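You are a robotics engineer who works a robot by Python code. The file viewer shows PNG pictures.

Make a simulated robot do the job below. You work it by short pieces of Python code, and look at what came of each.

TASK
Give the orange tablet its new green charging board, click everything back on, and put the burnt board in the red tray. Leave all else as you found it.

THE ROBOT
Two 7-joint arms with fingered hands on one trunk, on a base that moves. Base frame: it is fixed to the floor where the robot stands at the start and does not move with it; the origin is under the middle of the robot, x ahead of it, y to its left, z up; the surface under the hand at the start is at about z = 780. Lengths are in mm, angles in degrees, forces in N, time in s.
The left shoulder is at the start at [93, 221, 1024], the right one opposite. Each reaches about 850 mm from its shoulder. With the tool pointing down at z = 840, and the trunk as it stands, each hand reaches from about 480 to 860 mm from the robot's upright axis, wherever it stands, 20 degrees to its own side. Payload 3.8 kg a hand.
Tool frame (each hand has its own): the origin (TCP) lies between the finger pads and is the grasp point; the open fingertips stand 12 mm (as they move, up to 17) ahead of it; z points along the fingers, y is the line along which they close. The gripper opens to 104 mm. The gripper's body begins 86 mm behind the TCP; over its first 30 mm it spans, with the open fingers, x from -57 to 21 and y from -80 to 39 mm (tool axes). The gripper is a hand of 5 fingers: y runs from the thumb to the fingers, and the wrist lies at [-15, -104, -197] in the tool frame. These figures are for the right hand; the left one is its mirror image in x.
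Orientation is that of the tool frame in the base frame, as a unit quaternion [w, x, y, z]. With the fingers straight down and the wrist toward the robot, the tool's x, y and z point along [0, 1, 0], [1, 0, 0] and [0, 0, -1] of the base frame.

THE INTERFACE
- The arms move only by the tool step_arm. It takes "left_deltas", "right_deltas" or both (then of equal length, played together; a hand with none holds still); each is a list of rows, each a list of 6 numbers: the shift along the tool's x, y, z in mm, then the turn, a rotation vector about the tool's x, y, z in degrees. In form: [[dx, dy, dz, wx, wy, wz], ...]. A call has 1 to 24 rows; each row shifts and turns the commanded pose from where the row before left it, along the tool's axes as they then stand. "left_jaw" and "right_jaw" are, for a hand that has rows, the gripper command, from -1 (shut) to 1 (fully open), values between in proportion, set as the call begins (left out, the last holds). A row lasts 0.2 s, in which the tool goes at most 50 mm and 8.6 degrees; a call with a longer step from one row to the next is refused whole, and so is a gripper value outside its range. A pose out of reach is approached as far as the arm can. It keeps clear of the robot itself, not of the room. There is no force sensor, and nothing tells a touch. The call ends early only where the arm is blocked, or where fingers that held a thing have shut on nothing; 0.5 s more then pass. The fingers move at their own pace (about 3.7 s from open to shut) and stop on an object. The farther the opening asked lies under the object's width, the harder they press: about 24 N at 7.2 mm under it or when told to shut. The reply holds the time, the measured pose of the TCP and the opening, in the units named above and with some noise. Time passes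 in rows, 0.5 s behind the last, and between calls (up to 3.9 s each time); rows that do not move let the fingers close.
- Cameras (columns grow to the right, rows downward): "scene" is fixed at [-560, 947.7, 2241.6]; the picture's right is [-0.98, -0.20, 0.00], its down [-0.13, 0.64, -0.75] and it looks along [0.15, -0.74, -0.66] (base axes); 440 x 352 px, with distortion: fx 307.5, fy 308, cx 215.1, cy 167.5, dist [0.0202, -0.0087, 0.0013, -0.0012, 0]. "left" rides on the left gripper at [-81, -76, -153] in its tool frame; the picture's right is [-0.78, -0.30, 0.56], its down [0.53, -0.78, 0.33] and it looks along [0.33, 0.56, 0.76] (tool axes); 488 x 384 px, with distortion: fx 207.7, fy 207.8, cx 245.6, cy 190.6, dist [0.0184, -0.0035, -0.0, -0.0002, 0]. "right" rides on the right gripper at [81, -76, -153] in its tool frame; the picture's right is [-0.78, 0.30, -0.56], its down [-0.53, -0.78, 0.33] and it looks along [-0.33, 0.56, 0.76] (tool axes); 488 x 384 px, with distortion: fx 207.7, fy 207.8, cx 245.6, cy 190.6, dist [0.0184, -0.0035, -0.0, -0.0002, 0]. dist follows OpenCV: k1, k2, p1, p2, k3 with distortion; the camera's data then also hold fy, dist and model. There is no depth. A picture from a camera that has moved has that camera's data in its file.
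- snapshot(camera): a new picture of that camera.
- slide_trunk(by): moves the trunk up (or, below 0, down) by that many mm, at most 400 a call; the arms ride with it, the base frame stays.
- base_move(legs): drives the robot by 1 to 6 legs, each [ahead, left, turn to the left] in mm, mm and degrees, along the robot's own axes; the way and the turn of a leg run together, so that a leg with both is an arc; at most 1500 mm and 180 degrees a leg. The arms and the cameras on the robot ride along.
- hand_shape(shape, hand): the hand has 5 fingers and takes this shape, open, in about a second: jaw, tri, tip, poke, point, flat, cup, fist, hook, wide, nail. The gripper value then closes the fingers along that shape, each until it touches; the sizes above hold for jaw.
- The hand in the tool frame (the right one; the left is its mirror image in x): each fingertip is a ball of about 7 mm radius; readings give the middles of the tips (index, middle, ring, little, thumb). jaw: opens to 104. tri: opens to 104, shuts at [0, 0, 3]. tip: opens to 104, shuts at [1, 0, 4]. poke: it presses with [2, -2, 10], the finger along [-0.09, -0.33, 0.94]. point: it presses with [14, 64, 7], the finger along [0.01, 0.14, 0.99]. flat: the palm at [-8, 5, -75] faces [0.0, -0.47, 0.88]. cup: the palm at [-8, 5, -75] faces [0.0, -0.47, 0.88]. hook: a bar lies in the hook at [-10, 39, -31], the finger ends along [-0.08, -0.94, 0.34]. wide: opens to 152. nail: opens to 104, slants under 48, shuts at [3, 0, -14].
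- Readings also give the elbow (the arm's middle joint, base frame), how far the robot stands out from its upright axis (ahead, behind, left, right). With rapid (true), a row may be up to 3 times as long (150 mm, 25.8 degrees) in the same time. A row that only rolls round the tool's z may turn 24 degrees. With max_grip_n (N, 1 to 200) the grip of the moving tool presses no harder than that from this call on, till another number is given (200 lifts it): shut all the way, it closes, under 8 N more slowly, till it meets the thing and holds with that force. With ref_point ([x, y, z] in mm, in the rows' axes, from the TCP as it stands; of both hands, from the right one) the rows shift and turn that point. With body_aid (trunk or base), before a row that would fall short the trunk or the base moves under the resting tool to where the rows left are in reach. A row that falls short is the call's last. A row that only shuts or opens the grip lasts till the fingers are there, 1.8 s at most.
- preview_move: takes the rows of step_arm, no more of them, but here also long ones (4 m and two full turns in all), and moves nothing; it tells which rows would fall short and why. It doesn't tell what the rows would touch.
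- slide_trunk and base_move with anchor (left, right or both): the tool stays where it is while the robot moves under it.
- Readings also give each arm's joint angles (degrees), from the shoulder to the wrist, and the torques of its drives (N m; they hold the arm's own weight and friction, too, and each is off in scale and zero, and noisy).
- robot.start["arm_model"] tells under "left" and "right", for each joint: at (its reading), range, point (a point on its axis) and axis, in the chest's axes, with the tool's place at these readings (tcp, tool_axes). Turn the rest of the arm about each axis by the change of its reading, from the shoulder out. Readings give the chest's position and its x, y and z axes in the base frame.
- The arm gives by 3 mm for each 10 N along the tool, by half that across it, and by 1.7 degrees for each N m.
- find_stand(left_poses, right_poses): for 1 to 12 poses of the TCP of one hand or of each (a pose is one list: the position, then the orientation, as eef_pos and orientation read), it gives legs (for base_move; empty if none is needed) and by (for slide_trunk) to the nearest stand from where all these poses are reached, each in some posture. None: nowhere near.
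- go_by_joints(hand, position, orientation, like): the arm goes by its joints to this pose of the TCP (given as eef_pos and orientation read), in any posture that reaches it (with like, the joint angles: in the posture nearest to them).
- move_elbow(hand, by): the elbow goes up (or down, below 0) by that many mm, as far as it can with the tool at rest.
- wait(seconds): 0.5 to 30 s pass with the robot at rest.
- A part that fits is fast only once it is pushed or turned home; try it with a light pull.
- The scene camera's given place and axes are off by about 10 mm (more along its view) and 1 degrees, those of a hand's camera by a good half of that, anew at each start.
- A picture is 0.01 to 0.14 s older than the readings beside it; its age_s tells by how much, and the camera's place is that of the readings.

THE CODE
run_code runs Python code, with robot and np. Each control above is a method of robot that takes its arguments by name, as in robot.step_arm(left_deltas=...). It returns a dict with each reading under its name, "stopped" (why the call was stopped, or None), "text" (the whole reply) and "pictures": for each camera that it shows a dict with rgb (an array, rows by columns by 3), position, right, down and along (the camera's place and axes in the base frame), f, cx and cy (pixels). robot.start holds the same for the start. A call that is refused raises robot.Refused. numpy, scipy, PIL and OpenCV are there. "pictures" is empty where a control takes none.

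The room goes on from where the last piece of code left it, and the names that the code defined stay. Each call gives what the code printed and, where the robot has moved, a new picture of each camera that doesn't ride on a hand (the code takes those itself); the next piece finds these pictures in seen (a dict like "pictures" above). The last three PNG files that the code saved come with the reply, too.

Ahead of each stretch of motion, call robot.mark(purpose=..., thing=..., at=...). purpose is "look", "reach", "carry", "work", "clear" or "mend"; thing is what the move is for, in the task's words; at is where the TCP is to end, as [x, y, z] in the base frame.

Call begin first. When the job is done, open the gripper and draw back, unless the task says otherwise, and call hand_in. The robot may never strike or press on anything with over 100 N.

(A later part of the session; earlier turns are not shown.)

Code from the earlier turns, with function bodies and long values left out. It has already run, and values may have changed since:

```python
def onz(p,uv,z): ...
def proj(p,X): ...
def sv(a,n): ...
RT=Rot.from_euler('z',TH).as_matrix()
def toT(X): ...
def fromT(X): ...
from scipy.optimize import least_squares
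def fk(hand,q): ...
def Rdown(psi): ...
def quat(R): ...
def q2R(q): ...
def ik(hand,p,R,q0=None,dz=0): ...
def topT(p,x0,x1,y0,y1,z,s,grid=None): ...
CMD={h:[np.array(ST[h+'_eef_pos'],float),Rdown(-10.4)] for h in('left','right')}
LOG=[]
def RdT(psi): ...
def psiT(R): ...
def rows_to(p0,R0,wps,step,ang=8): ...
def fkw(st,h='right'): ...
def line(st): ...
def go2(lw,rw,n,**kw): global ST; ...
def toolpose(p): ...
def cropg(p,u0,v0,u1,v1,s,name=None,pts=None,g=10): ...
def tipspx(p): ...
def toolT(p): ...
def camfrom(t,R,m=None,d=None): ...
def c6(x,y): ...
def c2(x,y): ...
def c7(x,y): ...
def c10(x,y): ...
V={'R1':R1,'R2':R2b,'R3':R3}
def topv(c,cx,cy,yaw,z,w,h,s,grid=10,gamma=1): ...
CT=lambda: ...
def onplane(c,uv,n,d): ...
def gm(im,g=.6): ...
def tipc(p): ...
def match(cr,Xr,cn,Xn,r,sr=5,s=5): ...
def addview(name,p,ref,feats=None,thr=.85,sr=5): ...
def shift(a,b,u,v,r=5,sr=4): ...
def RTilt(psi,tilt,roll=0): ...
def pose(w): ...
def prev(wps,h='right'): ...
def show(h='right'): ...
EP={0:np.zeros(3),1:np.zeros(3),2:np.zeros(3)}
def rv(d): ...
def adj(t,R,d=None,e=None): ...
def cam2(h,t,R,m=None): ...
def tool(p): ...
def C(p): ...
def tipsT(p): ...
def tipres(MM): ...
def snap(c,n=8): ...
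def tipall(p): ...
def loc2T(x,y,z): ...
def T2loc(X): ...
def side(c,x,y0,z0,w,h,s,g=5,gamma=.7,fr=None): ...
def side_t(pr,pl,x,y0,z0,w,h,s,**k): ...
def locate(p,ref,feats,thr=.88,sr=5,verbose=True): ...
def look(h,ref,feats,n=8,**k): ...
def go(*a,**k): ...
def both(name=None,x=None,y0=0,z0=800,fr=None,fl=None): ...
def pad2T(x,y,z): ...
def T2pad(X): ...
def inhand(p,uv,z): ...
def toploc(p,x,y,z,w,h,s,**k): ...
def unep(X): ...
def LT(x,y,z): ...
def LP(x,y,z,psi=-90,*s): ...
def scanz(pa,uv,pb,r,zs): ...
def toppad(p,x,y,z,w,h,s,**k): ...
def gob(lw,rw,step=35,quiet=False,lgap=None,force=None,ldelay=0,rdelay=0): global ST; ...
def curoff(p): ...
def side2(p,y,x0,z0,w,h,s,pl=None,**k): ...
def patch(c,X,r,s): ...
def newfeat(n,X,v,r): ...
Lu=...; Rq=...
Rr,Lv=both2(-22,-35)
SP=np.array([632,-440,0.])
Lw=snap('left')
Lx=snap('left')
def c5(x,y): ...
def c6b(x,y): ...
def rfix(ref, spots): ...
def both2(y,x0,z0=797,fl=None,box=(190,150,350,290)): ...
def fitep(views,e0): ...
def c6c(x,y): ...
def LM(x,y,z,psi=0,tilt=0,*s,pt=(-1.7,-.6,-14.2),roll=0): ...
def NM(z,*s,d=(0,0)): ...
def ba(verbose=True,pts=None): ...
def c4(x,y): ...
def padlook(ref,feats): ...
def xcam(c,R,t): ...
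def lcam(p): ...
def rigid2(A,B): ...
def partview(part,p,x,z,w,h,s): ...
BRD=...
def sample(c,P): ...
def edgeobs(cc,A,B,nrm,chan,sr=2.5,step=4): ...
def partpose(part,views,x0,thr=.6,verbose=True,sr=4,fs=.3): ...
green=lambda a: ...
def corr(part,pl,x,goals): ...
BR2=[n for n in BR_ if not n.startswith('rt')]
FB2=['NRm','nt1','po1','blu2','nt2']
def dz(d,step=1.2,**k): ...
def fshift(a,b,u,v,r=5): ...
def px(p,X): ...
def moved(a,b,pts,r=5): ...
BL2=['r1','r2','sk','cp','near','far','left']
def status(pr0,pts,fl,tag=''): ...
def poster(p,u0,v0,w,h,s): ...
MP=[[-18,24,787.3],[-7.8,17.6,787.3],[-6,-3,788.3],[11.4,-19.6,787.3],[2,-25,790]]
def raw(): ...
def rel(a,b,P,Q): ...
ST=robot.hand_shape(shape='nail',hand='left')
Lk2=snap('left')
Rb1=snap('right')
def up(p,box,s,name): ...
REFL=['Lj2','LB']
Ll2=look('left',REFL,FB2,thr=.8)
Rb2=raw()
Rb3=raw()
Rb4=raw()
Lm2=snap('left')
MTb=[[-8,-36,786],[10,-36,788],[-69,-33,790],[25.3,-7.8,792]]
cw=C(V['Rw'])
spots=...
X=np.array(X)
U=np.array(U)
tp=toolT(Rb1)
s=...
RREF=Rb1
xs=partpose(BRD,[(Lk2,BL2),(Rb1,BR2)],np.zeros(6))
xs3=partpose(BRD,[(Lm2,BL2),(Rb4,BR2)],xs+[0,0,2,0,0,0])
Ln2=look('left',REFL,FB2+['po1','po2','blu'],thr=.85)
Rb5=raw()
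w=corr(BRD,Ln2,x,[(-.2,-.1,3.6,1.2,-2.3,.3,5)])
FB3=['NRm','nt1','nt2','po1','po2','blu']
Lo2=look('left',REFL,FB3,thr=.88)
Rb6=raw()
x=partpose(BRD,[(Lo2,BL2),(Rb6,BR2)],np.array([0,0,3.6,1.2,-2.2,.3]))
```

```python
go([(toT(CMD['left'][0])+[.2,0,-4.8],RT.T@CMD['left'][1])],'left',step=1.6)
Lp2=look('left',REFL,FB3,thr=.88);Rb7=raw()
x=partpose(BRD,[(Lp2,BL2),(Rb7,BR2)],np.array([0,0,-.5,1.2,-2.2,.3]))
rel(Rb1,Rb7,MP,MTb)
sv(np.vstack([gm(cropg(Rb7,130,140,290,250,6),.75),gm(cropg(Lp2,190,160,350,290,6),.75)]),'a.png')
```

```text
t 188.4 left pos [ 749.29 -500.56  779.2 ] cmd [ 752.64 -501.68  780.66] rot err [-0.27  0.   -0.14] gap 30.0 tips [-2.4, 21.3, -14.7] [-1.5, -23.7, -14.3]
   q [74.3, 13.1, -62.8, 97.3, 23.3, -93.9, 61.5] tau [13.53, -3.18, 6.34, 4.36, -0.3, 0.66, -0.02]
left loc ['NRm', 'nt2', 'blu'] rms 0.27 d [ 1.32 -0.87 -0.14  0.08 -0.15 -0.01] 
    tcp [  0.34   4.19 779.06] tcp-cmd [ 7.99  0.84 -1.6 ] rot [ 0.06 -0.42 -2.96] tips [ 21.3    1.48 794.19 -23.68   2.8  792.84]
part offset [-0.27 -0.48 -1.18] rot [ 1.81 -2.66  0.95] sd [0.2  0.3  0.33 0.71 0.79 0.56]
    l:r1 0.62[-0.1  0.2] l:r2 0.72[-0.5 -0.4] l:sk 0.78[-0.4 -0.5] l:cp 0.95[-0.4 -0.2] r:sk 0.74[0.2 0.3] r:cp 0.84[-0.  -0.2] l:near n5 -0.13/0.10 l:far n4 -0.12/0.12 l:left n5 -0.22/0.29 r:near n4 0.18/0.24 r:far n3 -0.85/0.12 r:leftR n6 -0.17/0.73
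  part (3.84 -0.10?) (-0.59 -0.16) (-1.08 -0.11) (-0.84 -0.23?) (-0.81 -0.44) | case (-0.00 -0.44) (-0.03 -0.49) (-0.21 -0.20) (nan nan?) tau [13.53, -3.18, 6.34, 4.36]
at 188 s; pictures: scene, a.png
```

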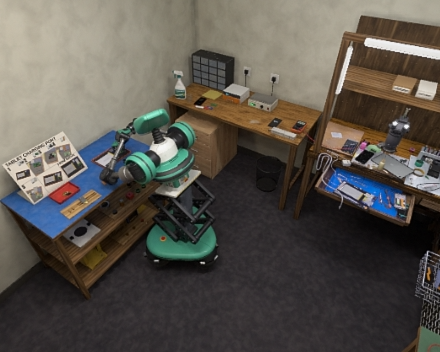

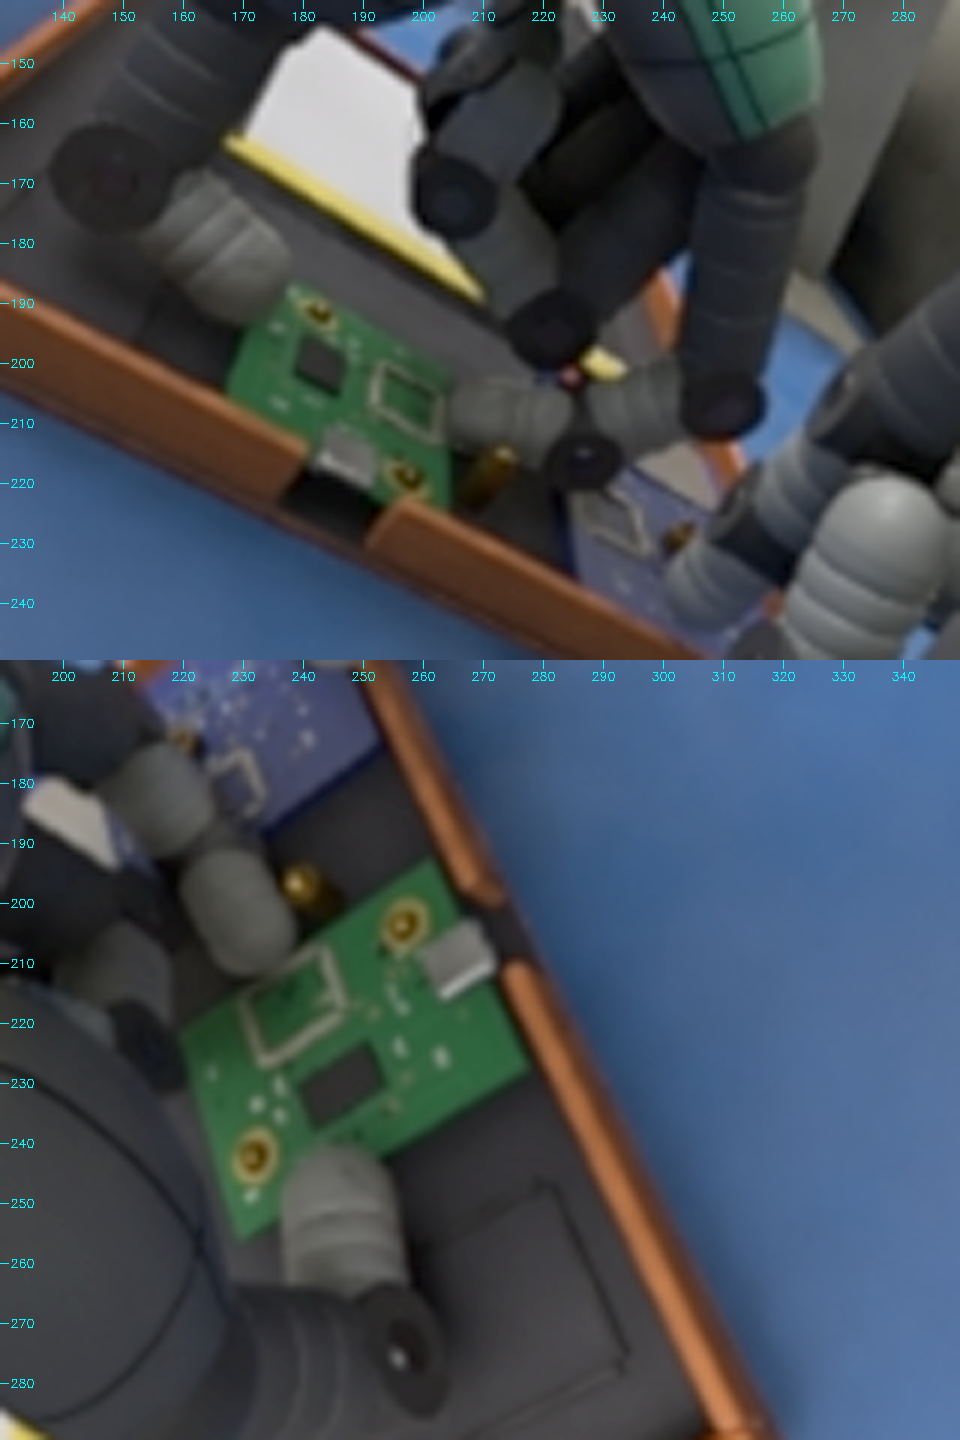

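```python
MP=[[-7.8,17.6,787.3],[-6,-3,788.3],[11.4,-19.6,787.3],[2,-25,790]];MTb=[[-8,-36,786],[10,-36,788],[-69,-33,790]]
robot.mark(purpose='work',thing='green charging board (press home, light pull)',at=list(CMD['left'][0]))
dz(-9,step=2.3,quiet=True,force=16,hold=1);Rb8=raw();rel(Rb7,Rb8,MP,MTb);print(ST['left_finger_gap'],ST['left_eef_pos'])
dz(9.5,step=2.5,quiet=True);Rb9=raw();rel(Rb7,Rb9,MP,MTb);print(ST['left_finger_gap'],ST['left_eef_pos'])
dz(1.2,quiet=True);Rc0=raw();rel(Rb7,Rc0,MP,MTb);show('left')
sv(np.vstack([gm(cropg(Rb8,130,150,290,260,6),.75),gm(cropg(Rc0,130,150,290,260,6),.75)]),'a.png')
```

```text
part (1.38 -0.68?) (0.85 -0.57) (0.90 -0.70) (0.65 -0.61) | case (1.00 -0.80) (0.85 -0.69) (1.53 -0.73) tau [8.56, -1.62, 2.7, 1.28]
29.5 [499.0, -751.2, 776.3]
  part (1.06 1.01?) (0.21 1.63) (0.18 2.77?) (-1.24 2.97) | case (-1.00 -0.19) (-0.24 -0.29) (-0.62 -0.26) tau [14.59, -2.72, 7.47, 3.64]
28.5 [501.3, -750.3, 780.0]
  part (1.17 2.64?) (-0.06 3.69) (-0.37 5.88?) (0.62 5.52) | case (-1.28 -0.03) (-0.33 -0.38) (-0.59 0.08) tau [14.79, -2.57, 7.3, 3.72]
t 191.4 left pos [ 751.11 -502.08  781.4 ] cmd [ 752.64 -501.68  782.36] rot err [-0.17  0.07 -0.07] gap 28.5 tips [-2.4, 21.5, -14.2] [-1.7, -21.4, -14.9]
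   q [74.3, 13.0, -62.4, 97.4, 23.3, -94.2, 61.1] tau [14.79, -2.57, 7.3, 3.72, -0.77, 0.15, -0.14]
at 191 s; pictures: scene, a.png
```

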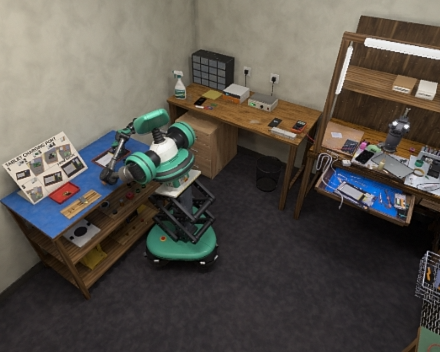

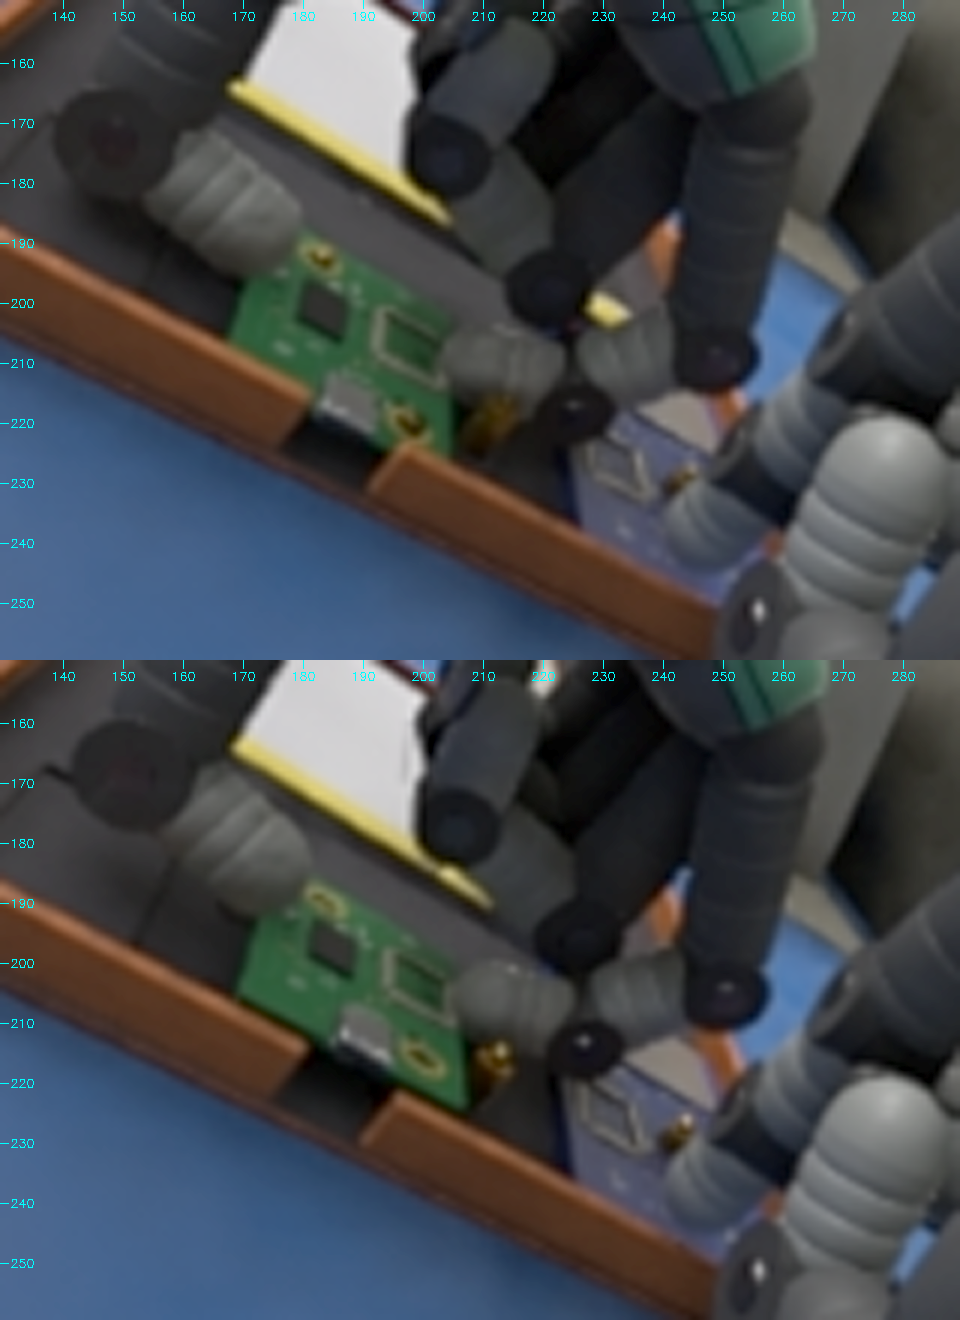

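```python
cr=C(Rb1)
RSP3=[(onz(cr,uv,z)[0],r_) for uv,z,r_ in [((99,174),790.,5),((138,168),784,7),((93,184),781.5,5),((191,230),784,3),((177,223),784,3),((180,216),790,3),((230,226),788,6),((243,228),792,3),((212,217),793,2.5)]]
def rlook(verbose=True,thr=.9):
    p=snap('right');p['st']=RREF['st'];p['d']=RREF['d'].copy();p['ep']=RREF['ep'];X=[];U=[];ii=[]
    for i,(Xr,r_) in enumerate(RSP3):
        u,q=match(C(RREF),Xr,C(p),Xr,r_,5)
        if q>thr: X.append(Xr);U.append(u);ii.append(i)
    X=np.array(X);U=np.array(U);tp=toolT(p)
    s=least_squares(lambda d:np.r_[(proj(cam2('right',*adj(*tp,d,EP[p['ep']])),X)-U).ravel()/.15,(d-RREF['d'])/[1.5,1.5,.6,.1,.1,.4]],RREF['d'],loss='soft_l1');p['d']=s.x
    if verbose: print('right fit',ii,s.x-RREF['d'],'res',(s.fun[:-6]*.15).round(1))
    return p
robot.mark(purpose='mend',thing='green charging board',at=list(CMD['left'][0]+[0,0,14]))
dz(14,step=5,force=12)
Lq2=look('left',REFL,FB3,thr=.88);Rc1=rlook()
x=partpose(BRD,[(Lq2,BL2),(Rc1,BR2)],np.array([0,0,16.5,-3,-2.2,.3]))
sv(np.vstack([gm(cropg(Rc1,130,140,290,250,6),.75),gm(cropg(Lq2,190,160,350,290,6),.75)]),'a.png')
```

```text
t 192.3 left pos [ 750.23 -502.56  794.6 ] cmd [ 752.64 -501.68  796.36] rot err [-0.23  0.16 -0.23] gap 28.4 tips [-2.4, 21.5, -14.2] [-1.7, -21.4, -14.9]
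   q [75.8, 12.9, -62.4, 97.5, 24.7, -95.1, 61.3] tau [14.72, -2.3, 7.4, 3.95, -0.64, 0.37, -0.12]
left loc ['NRm', 'nt1', 'nt2', 'blu'] rms 0.13 d [ 0.77  0.91 -0.07 -0.02  0.05 -0.01] 
    tcp [  0.73   3.98 794.53] tcp-cmd [ 8.36  0.6  -1.83] rot [ 0.13 -0.19 -2.86] tips [ 21.96   1.3  809.08 -20.94   2.31 809.04]
right fit [0, 2, 7] [ 0.25  0.41  0.13  0.01 -0.01  0.16] res [ 0.1  0.  -0.1 -0.   0.  -0. ]
part offset [ 0.47  0.8  15.18] rot [-1.87 -2.47  0.28] sd [0.23 0.29 0.34 0.58 0.82 0.51]
    l:r1 0.78[-0.  0.] l:r2 0.96[-0.6 -0.1] l:sk 0.80[-0.6 -0.4] l:cp 0.94[-0.9  0. ] r:r2 0.85[0.2 0.3] r:cp 0.82[ 0.2 -0.5] l:near n5 -0.22/0.10 l:far n4 -0.01/0.18 l:left n5 -0.27/0.19 r:near n5 0.27/0.05 r:far n4 -0.41/0.08 r:leftR n6 -0.01/0.39
at 192 s; pictures: scene, a.png
```

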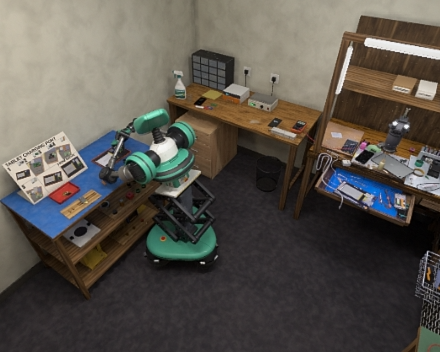

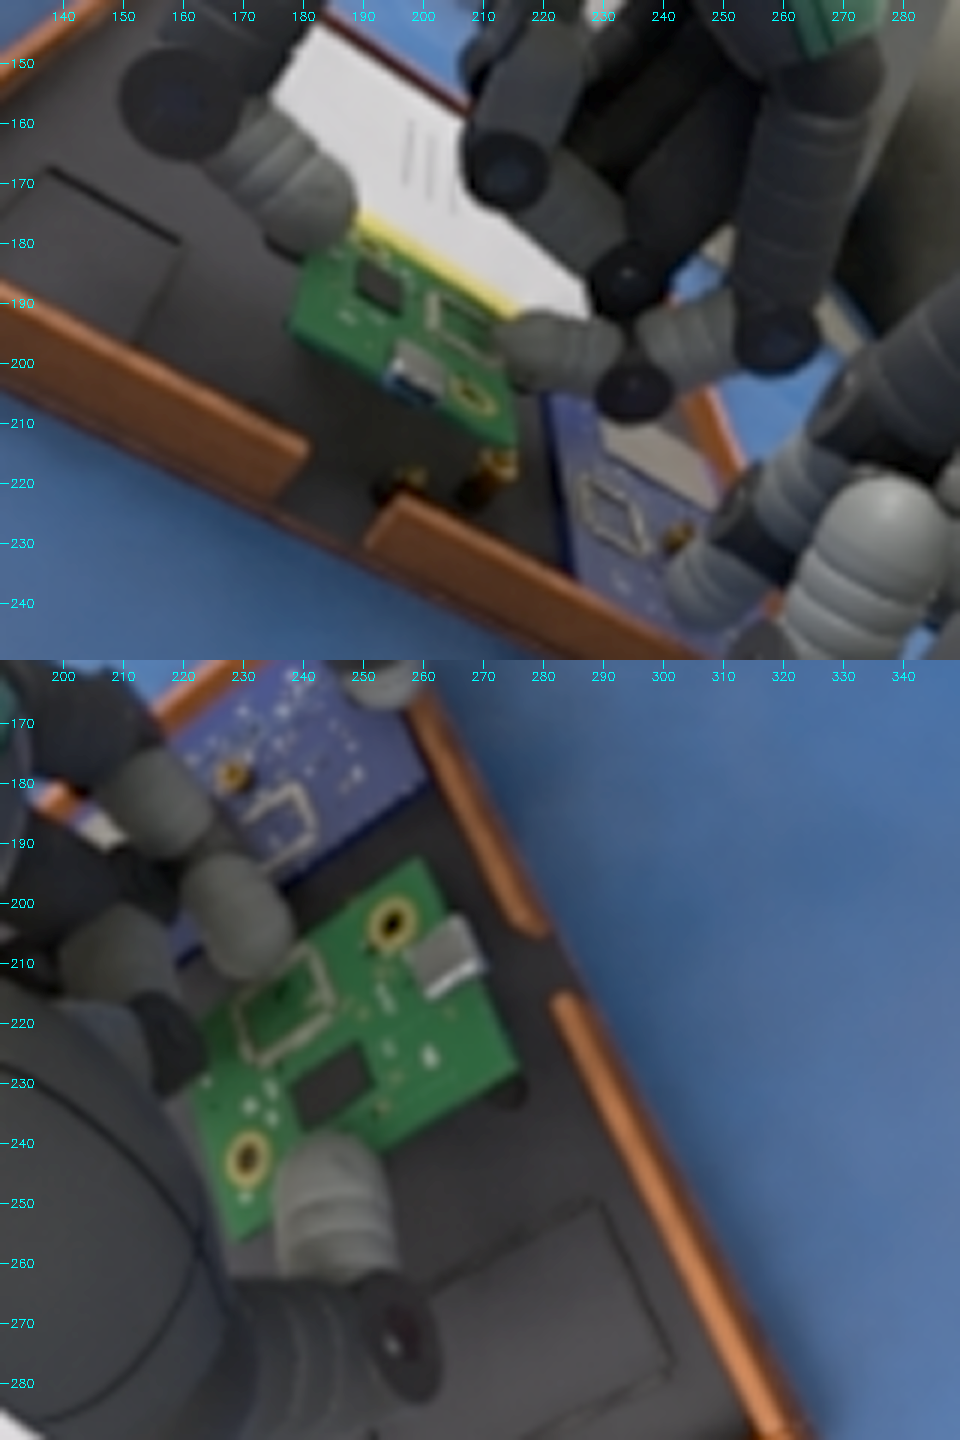

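```python
w=corr(BRD,Lq2,x,[(0,-.1,3.3,1.0,-2.3,.3,4)])
robot.mark(purpose='carry',thing='green charging board',at=list(fromT(w[0][0]-[0,0,4])))
go(w,'left')
Lr2=look('left',REFL,FB3,thr=.88);Rc2=rlook(thr=.8)
x=partpose(BRD,[(Lr2,BL2),(Rc2,BR2)],np.array([0,0,3.3,1.0,-2.2,.3]))
sv(np.vstack([gm(cropg(Rc2,130,140,290,250,6),.75),gm(cropg(Lr2,190,160,350,290,6),.75)]),'a.png')
```

```text
t 193.4 left pos [ 750.09 -501.96  782.8 ] cmd [ 752.14 -502.18  784.65] rot err [-0.15  0.22 -0.08] gap 28.4 tips [-2.4, 21.5, -14.2] [-1.7, -21.4, -14.9]
   q [76.1, 11.6, -64.2, 95.4, 23.5, -95.9, 60.6] tau [14.75, -3.31, 7.22, 3.65, -0.6, 0.48, -0.13]
left loc ['NRm', 'nt1', 'nt2', 'blu'] rms 0.37 d [ 1.42 -0.11 -0.03  0.    0.05 -0.01] 
    tcp [  1.25   3.56 782.77] tcp-cmd [ 9.36  0.65 -1.88] rot [ 0.21 -0.12 -3.02] tips [ 22.54   0.11 797.06 -20.35   1.17 797.27]
right fit [0, 1, 2, 3, 4, 5, 6, 7] [ 0.5   0.09  0.06 -0.01  0.01  0.15] res [ 0.   0.   0.1  0.1 -0.1 -0.1  0.   0.1  0.2  0.  -0.1 -0.  -0.1 -0.  -0.  -0.1]
part offset [ 0.95 -0.29  3.36] rot [ 1.99 -2.5   0.62] sd [0.18 0.3  0.29 0.6  0.74 0.45]
    l:r1 0.79[-0.  0.] l:r2 0.96[-0.5 -0.3] l:sk 0.70[-0.6 -0.5] l:cp 0.94[-0.6 -0.1] r:r1 0.61[-0.3  0.1] r:r2 0.93[0.2 0.2] r:cp 0.85[ 0.3 -0.4] l:near n5 -0.15/0.07 l:far n4 -0.07/0.05 l:left n5 -0.21/0.27 r:near n5 0.13/0.12 r:far n4 -0.60/0.07 r:leftR n6 -0.07/0.70
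at 193 s; pictures: scene, a.png
```

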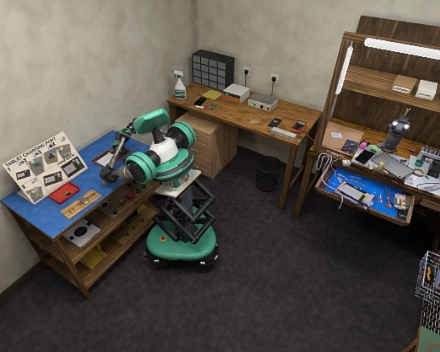

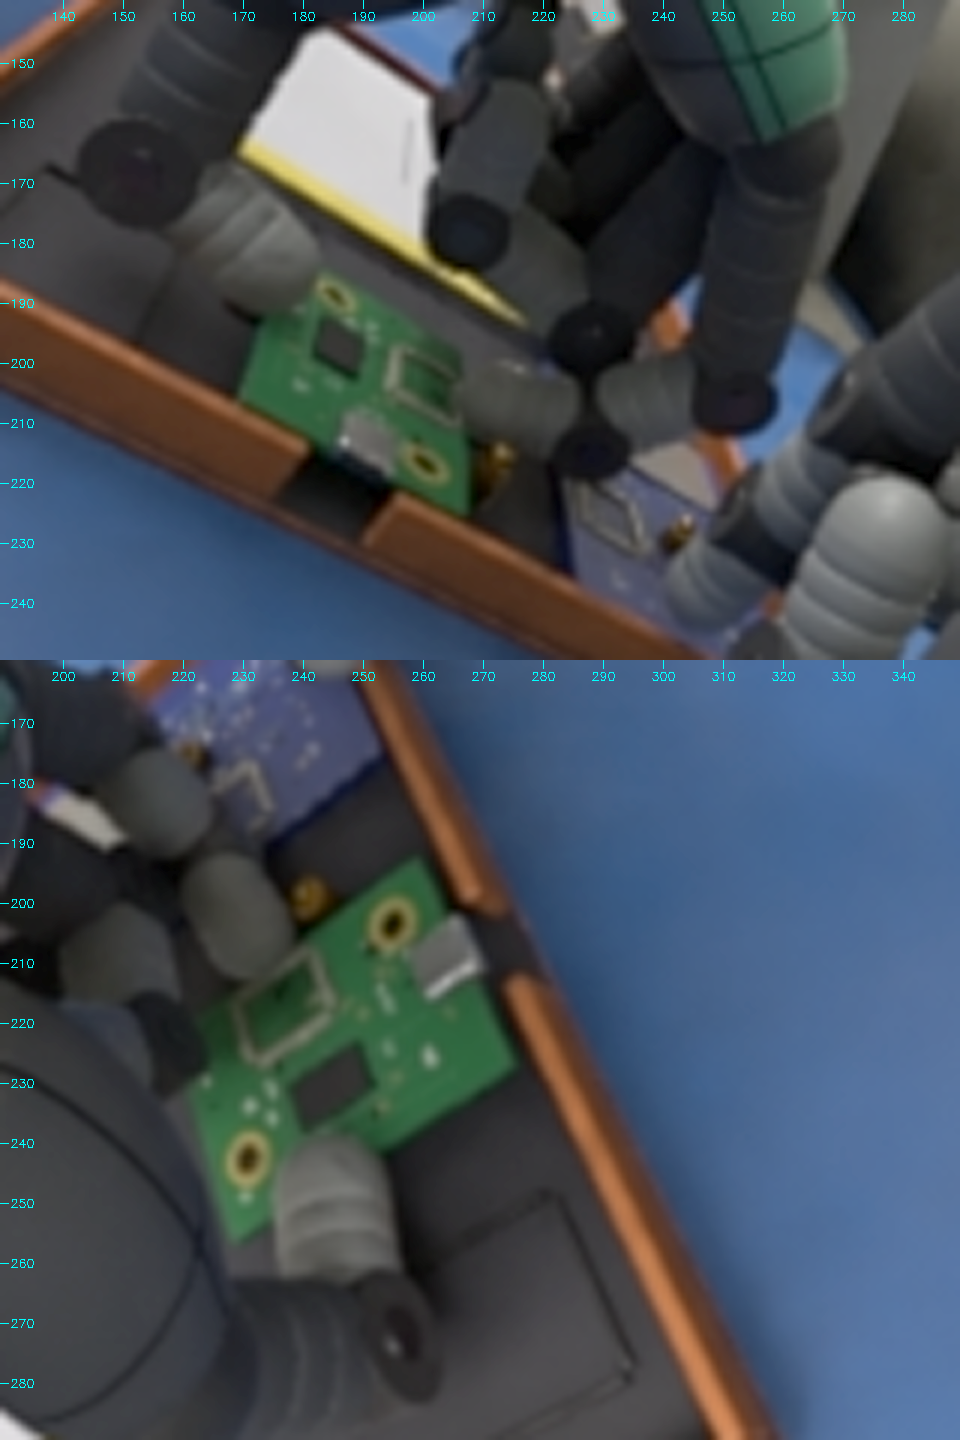

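```python
go([(toT(CMD['left'][0])+[-.6,0.1,-1.],RT.T@CMD['left'][1]),(toT(CMD['left'][0])+[-.6,0.1,-5.2],RT.T@CMD['left'][1])],'left',step=1.5)
Ls2=look('left',REFL,FB3,thr=.88);Rc3=rlook(thr=.8)
x=partpose(BRD,[(Ls2,BL2),(Rc3,BR2)],np.array([0,0,-.5,1.2,-2.2,.3]))
sv(np.vstack([gm(cropg(Rc3,130,140,290,250,6),.75),gm(cropg(Ls2,190,160,350,290,6),.75)]),'a.png')
```

```text
t 194.6 left pos [ 749.72 -500.82  778.2 ] cmd [ 751.54 -502.08  779.45] rot err [-0.09  0.12 -0.08] gap 28.4 tips [-2.4, 21.5, -14.2] [-1.7, -21.4, -14.9]
   q [75.6, 11.8, -64.4, 95.5, 23.1, -95.5, 60.8] tau [13.5, -3.1, 6.61, 3.42, -0.56, 0.43, -0.16]
left loc ['NRm', 'nt2', 'blu'] rms 0.08 d [ 0.86 -1.18  0.03  0.04 -0.06 -0.04] 
    tcp [  0.32   3.63 778.23] tcp-cmd [ 9.03  0.68 -1.22] rot [ 0.15 -0.16 -3.04] tips [ 21.6    0.18 792.55 -21.3    1.25 792.72]
right fit [0, 2, 3, 4, 5, 7, 8] [0.78 0.02 0.37 0.01 0.05 0.33] res [ 0.   0.  -0.1 -0.  -0.   0.2 -0.2 -0.2  0.2  0.2 -0.2  0.   0.3 -0.2]
part offset [ 0.06 -0.39 -1.05] rot [ 2.19 -2.07  0.7 ] sd [0.17 0.27 0.28 0.61 0.72 0.51]
    l:r1 0.67[-0.2 -0.1] l:r2 0.76[-0.1 -0.3] l:sk 0.72[-0.5 -0.5] l:cp 0.94[-0.4 -0.3] r:r1 0.61[-0.4 -0. ] r:cp 0.85[0. 0.] l:near n5 -0.14/0.10 l:far n4 -0.28/0.07 l:left n5 -0.09/0.29 r:near n4 0.19/0.15 r:far n3 -0.05/1.60 r:leftR n6 -0.19/0.63
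at 195 s; pictures: scene, a.png
```

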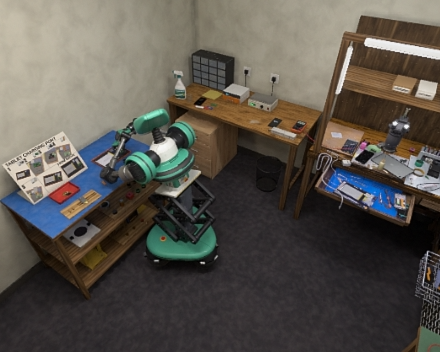

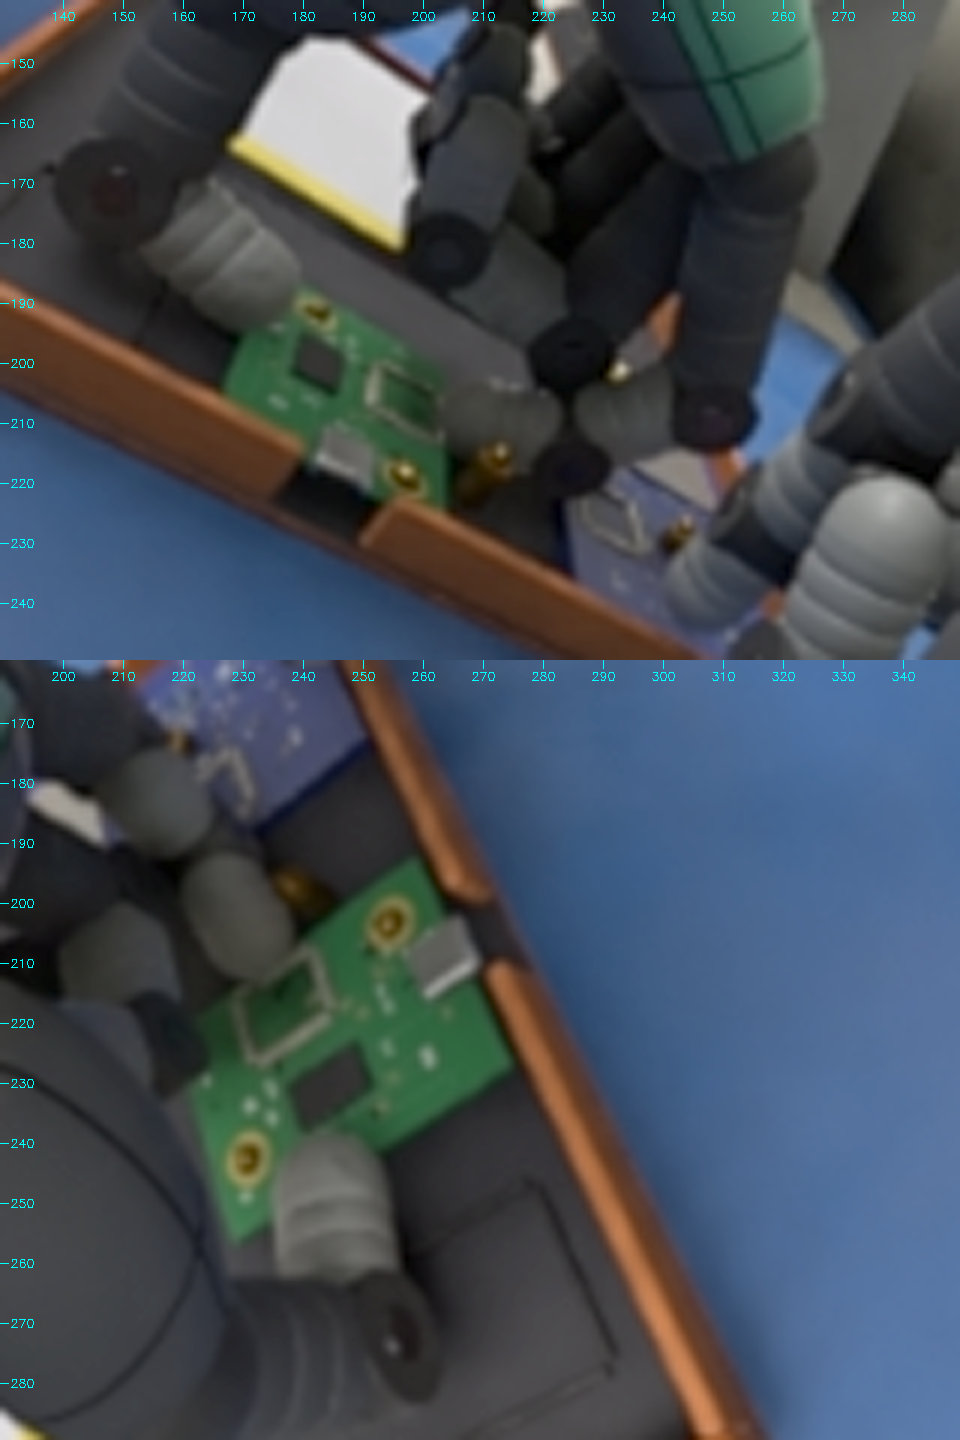

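```python
robot.mark(purpose='clear',thing='green charging board',at=list(CMD['left'][0]+[0,0,11]))
dz(0,gap=38,hold=2,quiet=True)
old=[l for l in LOG if l[0]=='left' and abs(l[3]['time']-140.3)<.2][0]
Pp,Rp_=toT(old[1]),RT.T@old[2]
go([(toT(CMD['left'][0])+[0,0,7],RT.T@CMD['left'][1],4),(Pp+[0,0,1],Rp_,4)],'left',quiet=True)
robot.mark(purpose='work',thing='green charging board (press home)',at=list(fromT(Pp-[0,0,8])))
go([(Pp,Rp_)],'left',jaw=-1,force=10,hold=5)
Lt2=look('left',REFL,FB3,thr=.88);Rc4=rlook(thr=.8)
x=partpose(BRD,[(Lt2,['r1','r2','near','far','left']),(Rc4,['r1','r2','near','far'])],np.array([0,0,-.5,1.2,-2.2,.3]))
sv(np.vstack([gm(cropg(Rc4,130,140,290,250,6),.75),gm(cropg(Lt2,190,160,350,290,6),.75)]),'a.png')
```

```text
t 199.2 left pos [ 749.55 -501.97  788.3 ] cmd [ 752.15 -500.59  789.52] rot err [-0.05  0.05  0.09] gap 1.5 tips [-4.0, 5.1, -12.5] [-3.6, -11.1, -14.8]
   q [74.5, 13.7, -63.0, 99.1, 22.1, -94.1, 62.6] tau [14.21, -2.4, 7.3, 3.94, -0.71, 0.44, -0.07]
left loc ['NRm', 'nt2', 'blu'] rms 0.15 d [ 1.8   1.39 -0.02  0.05 -0.11  0.09] 
    tcp [  1.07   5.06 788.28] tcp-cmd [ 9.27  0.56 -1.24] rot [ 0.1  -0.16 -3.07] tips [  5.47   1.03 801.04 -10.83   1.43 802.44]
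right fit [0, 1, 2, 3, 4, 5, 6, 7, 8] [ 0.77 -0.32  0.31  0.03 -0.01  0.13] res [ 0.   0.   0.   0.  -0.1 -0.  -0.1  0.2 -0.3 -0.1  0.1  0.2  0.2  0.2 -0.3 -0.3  0.2 -0.3]
part offset [ 0.93  0.08 -2.6 ] rot [ 6.76 -6.01  1.53] sd [0.6  0.84 1.12 3.06 1.56 1.98]
    l:r2 0.66[-0.4 -0.5] l:near n5 -0.04/0.13 l:far n4 0.03/0.15 l:left n3 -0.05/0.54 r:near n3 0.26/0.65 r:far n3 -0.60/0.52
at 199 s; pictures: scene, a.png
```

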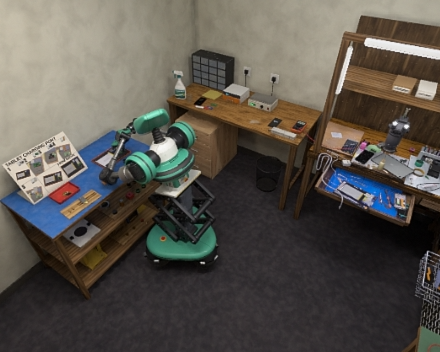

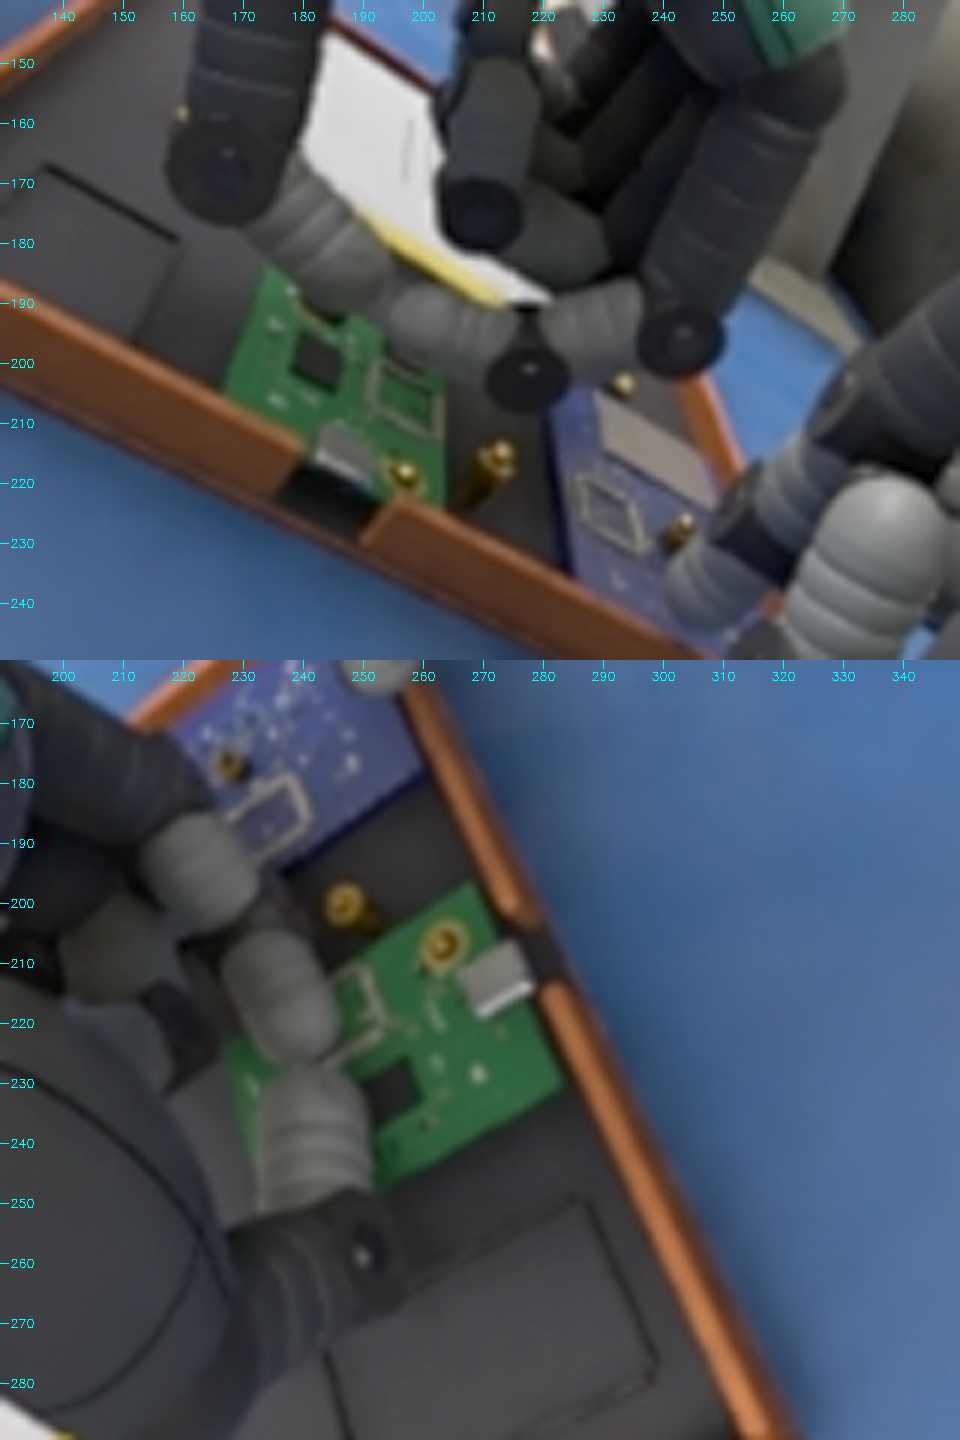

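```python
go([(Pp+[.8,-1,-6.5],Rp_,3.3),(Pp+[.8,-1,-19.5],Rp_,2.6)],'left',hold=1)
Rc5=rlook(thr=.8);rel(Rc4,Rc5,MP[2:],MTb)
robot.mark(purpose='reach',thing='speaker',at=list(fromT(np.r_[SP[:2],783])))
print(SP)
go([(Pp+[.8,-1,-4],Rp_,4),(Pp+[0,0,14],Rp_,12)],'left',quiet=True)
Lu2=look('left',REFL,FB3,thr=.88);Rc6=rlook(thr=.8)
x=partpose(BRD,[(Lu2,BL2),(Rc6,BR2)],np.array([0,0,-.5,1.2,-2.2,.3]))
go([(np.r_[SP[:2],812]+[20,-8,0],-82),(np.r_[SP[:2],797],-94,12)],'left',gap=47)
Lv2=snap('left');Rc7=rlook(thr=.8)
sv(np.vstack([gm(cropg(Rc7,40,90,260,250,5),.75),np.hstack([gm(cropg(Lv2,190,160,300,290,5),.75),gm(cropg(Lx,190,160,300,290,5),.75)])]),'a.png')
```

```text
t 201.2 left pos [ 752.   -502.14  778.9 ] cmd [ 752.95 -501.59  770.02] rot err [-0.47 -0.36  0.08] gap 0.0 tips [-7.9, 1.4, -15.3] [-1.0, -7.1, -17.0]
   q [73.4, 13.7, -63.4, 98.2, 20.9, -92.1, 62.8] tau [4.73, 0.68, 0.54, -0.91, 0.95, -0.46, -0.23]
right fit [0, 1, 2, 3, 4, 5, 7] [-1.78 -0.29  1.38 -0.    0.01 -0.16] res [ 0.1  0.  -0.2 -0.1 -0.   0.1 -0.1  0.1 -0.1 -0.6  0.2 -0.1  0.4  0.3]
  part (7.89 -5.73?) (3.62 -1.48) | case (3.01 -1.65) (2.85 -1.49) (3.94 -1.79) tau [4.73, 0.68, 0.54, -0.91]
[ 632. -440.    0.]
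left loc ['NRm', 'nt2', 'blu'] rms 0.04 d [ 1.57  1.58 -0.29  0.03  0.04  0.01] 
    tcp [  1.06   5.99 802.81] tcp-cmd [ 9.32  1.48 -0.71] rot [ 0.24  0.01 -2.99] tips [  4.36   1.33 816.48  -7.17   4.01 818.6 ]
right fit [0, 1, 2, 3, 4, 5, 7, 8] [ 0.23  0.5   0.47  0.06 -0.03  0.11] res [ 0.   0.  -0.  -0.1 -0.   0.1 -0.1  0.2 -0.  -0.2 -0.1  0.1  0.  -0.   0.4 -0.2]
part offset [ 0.67 -0.09 -0.9 ] rot [ 2.01 -2.86  0.99] sd [0.22 0.32 0.35 0.86 0.8  0.67]
    l:r2 0.63[-0.2 -0.4] l:sk 0.81[-0.  -0.7] l:cp 0.84[-0.3 -0. ] r:r1 0.62[-0.5  0. ] r:sk 0.74[0.2 0.6] r:cp 0.79[-0.1 -0.2] l:near n5 -0.22/0.05 l:far n4 0.02/0.16 r:near n4 0.24/0.11 r:far n3 -0.58/0.22 r:leftR n6 -0.12/0.69
t 206.2 left pos [ 629.59 -439.96  797.  ] cmd [ 632. -440.  797.] rot err [-0.11  0.03 -0.01] gap 48.3 tips [-0.1, 31.0, -13.6] [-1.0, -30.9, -13.9]
   q [70.4, 37.2, -53.1, 110.8, 86.6, -79.2, -32.6] tau [13.11, -0.35, 7.33, 3.01, 0.33, 0.62, -0.02]
right fit [0, 1, 2, 3, 4, 5, 7, 8] [ 0.13  0.02  0.17  0.06 -0.03 -0.1 ] res [ 0.1  0.  -0.1 -0.   0.1 -0.1 -0.1  0.5 -2.3  2.4 -0.2  0.   0.2 -0.6  0.4 -0.4]
at 206 s; pictures: scene, a.png
```

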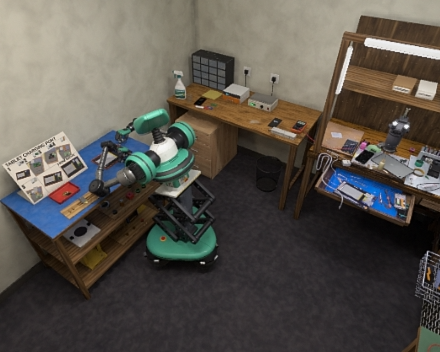

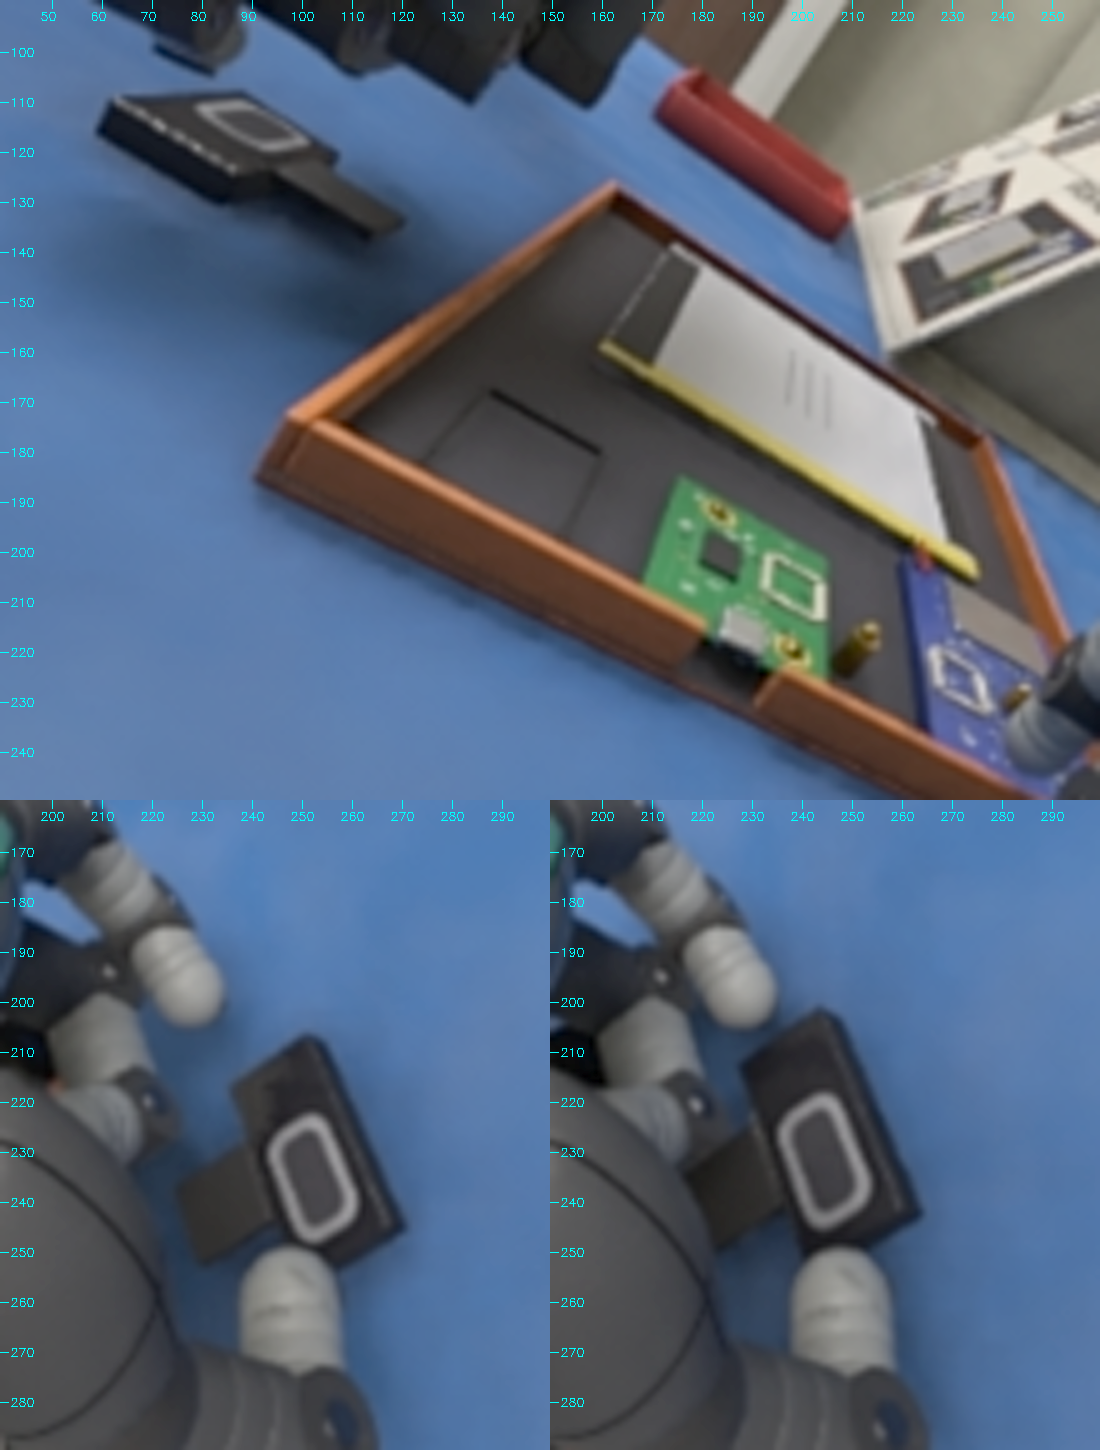

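```python
a=np.hstack([toploc(V['Ls'],-38,0,790.9,70,60,8,gamma=.5),toploc(V['Ro'],-38,0,790.9,70,60,8,gamma=.5)])
b=np.hstack([toploc(Lu2,-38,0,784,70,60,8,gamma=.5),toploc(Rc7,-38,0,784,70,60,8,gamma=.5)])
c=np.hstack([toploc(Lu,-38,0,790.9,70,60,8,gamma=.5),toploc(Rq,-38,0,790.9,70,60,8,gamma=.5)])
sv(np.vstack([a,b,c]),'a.png')
for n,p_ in (('Lu',Lu),('Lv',Lv),('Lw',Lw),('Lx',Lx),('Lv2',Lv2)):
    print(n,p_.get('ep'),p_.get('d'),toolT(p_)[0],T2loc(tool(p_)[0]),T2loc(tipsT(p_)).ravel(),p_['st']['left_finger_gap'])
```

```text
Lu 4 [ 1.27 -0.95  1.05 -0.01  0.02  0.02] [ 718.69 -500.36  782.9 ] [-41.74   0.88 783.95] [-43.08 -26.22 796.73 -43.41  26.58 799.06] 38.4
Lv 4 [ 1.35 -0.99 -0.17 -0.01 -0.01  0.04] [ 718.87 -500.28  797.9 ] [-41.48   0.94 797.73] [-42.8  -26.19 810.45 -44.15  27.61 811.89] 37.4
Lw 4 None [ 630.76 -441.74  780.2 ] [-134.54   54.66  780.2 ] [-135.98   27.57  792.99 -135.66   81.37  794.51] 37.4
Lx 4 None [ 630.75 -440.67  780.7 ] [-134.62   55.74  780.7 ] [-135.39   25.74  794.99 -135.39   88.04  795.01] 47.4
Lv2 6 None [ 629.59 -439.96  797.  ] [-121.65   63.72  797.  ] [-123.42   32.8   810.66 -121.     94.66  810.84] 48.3
at 206 s; pictures: a.png
```

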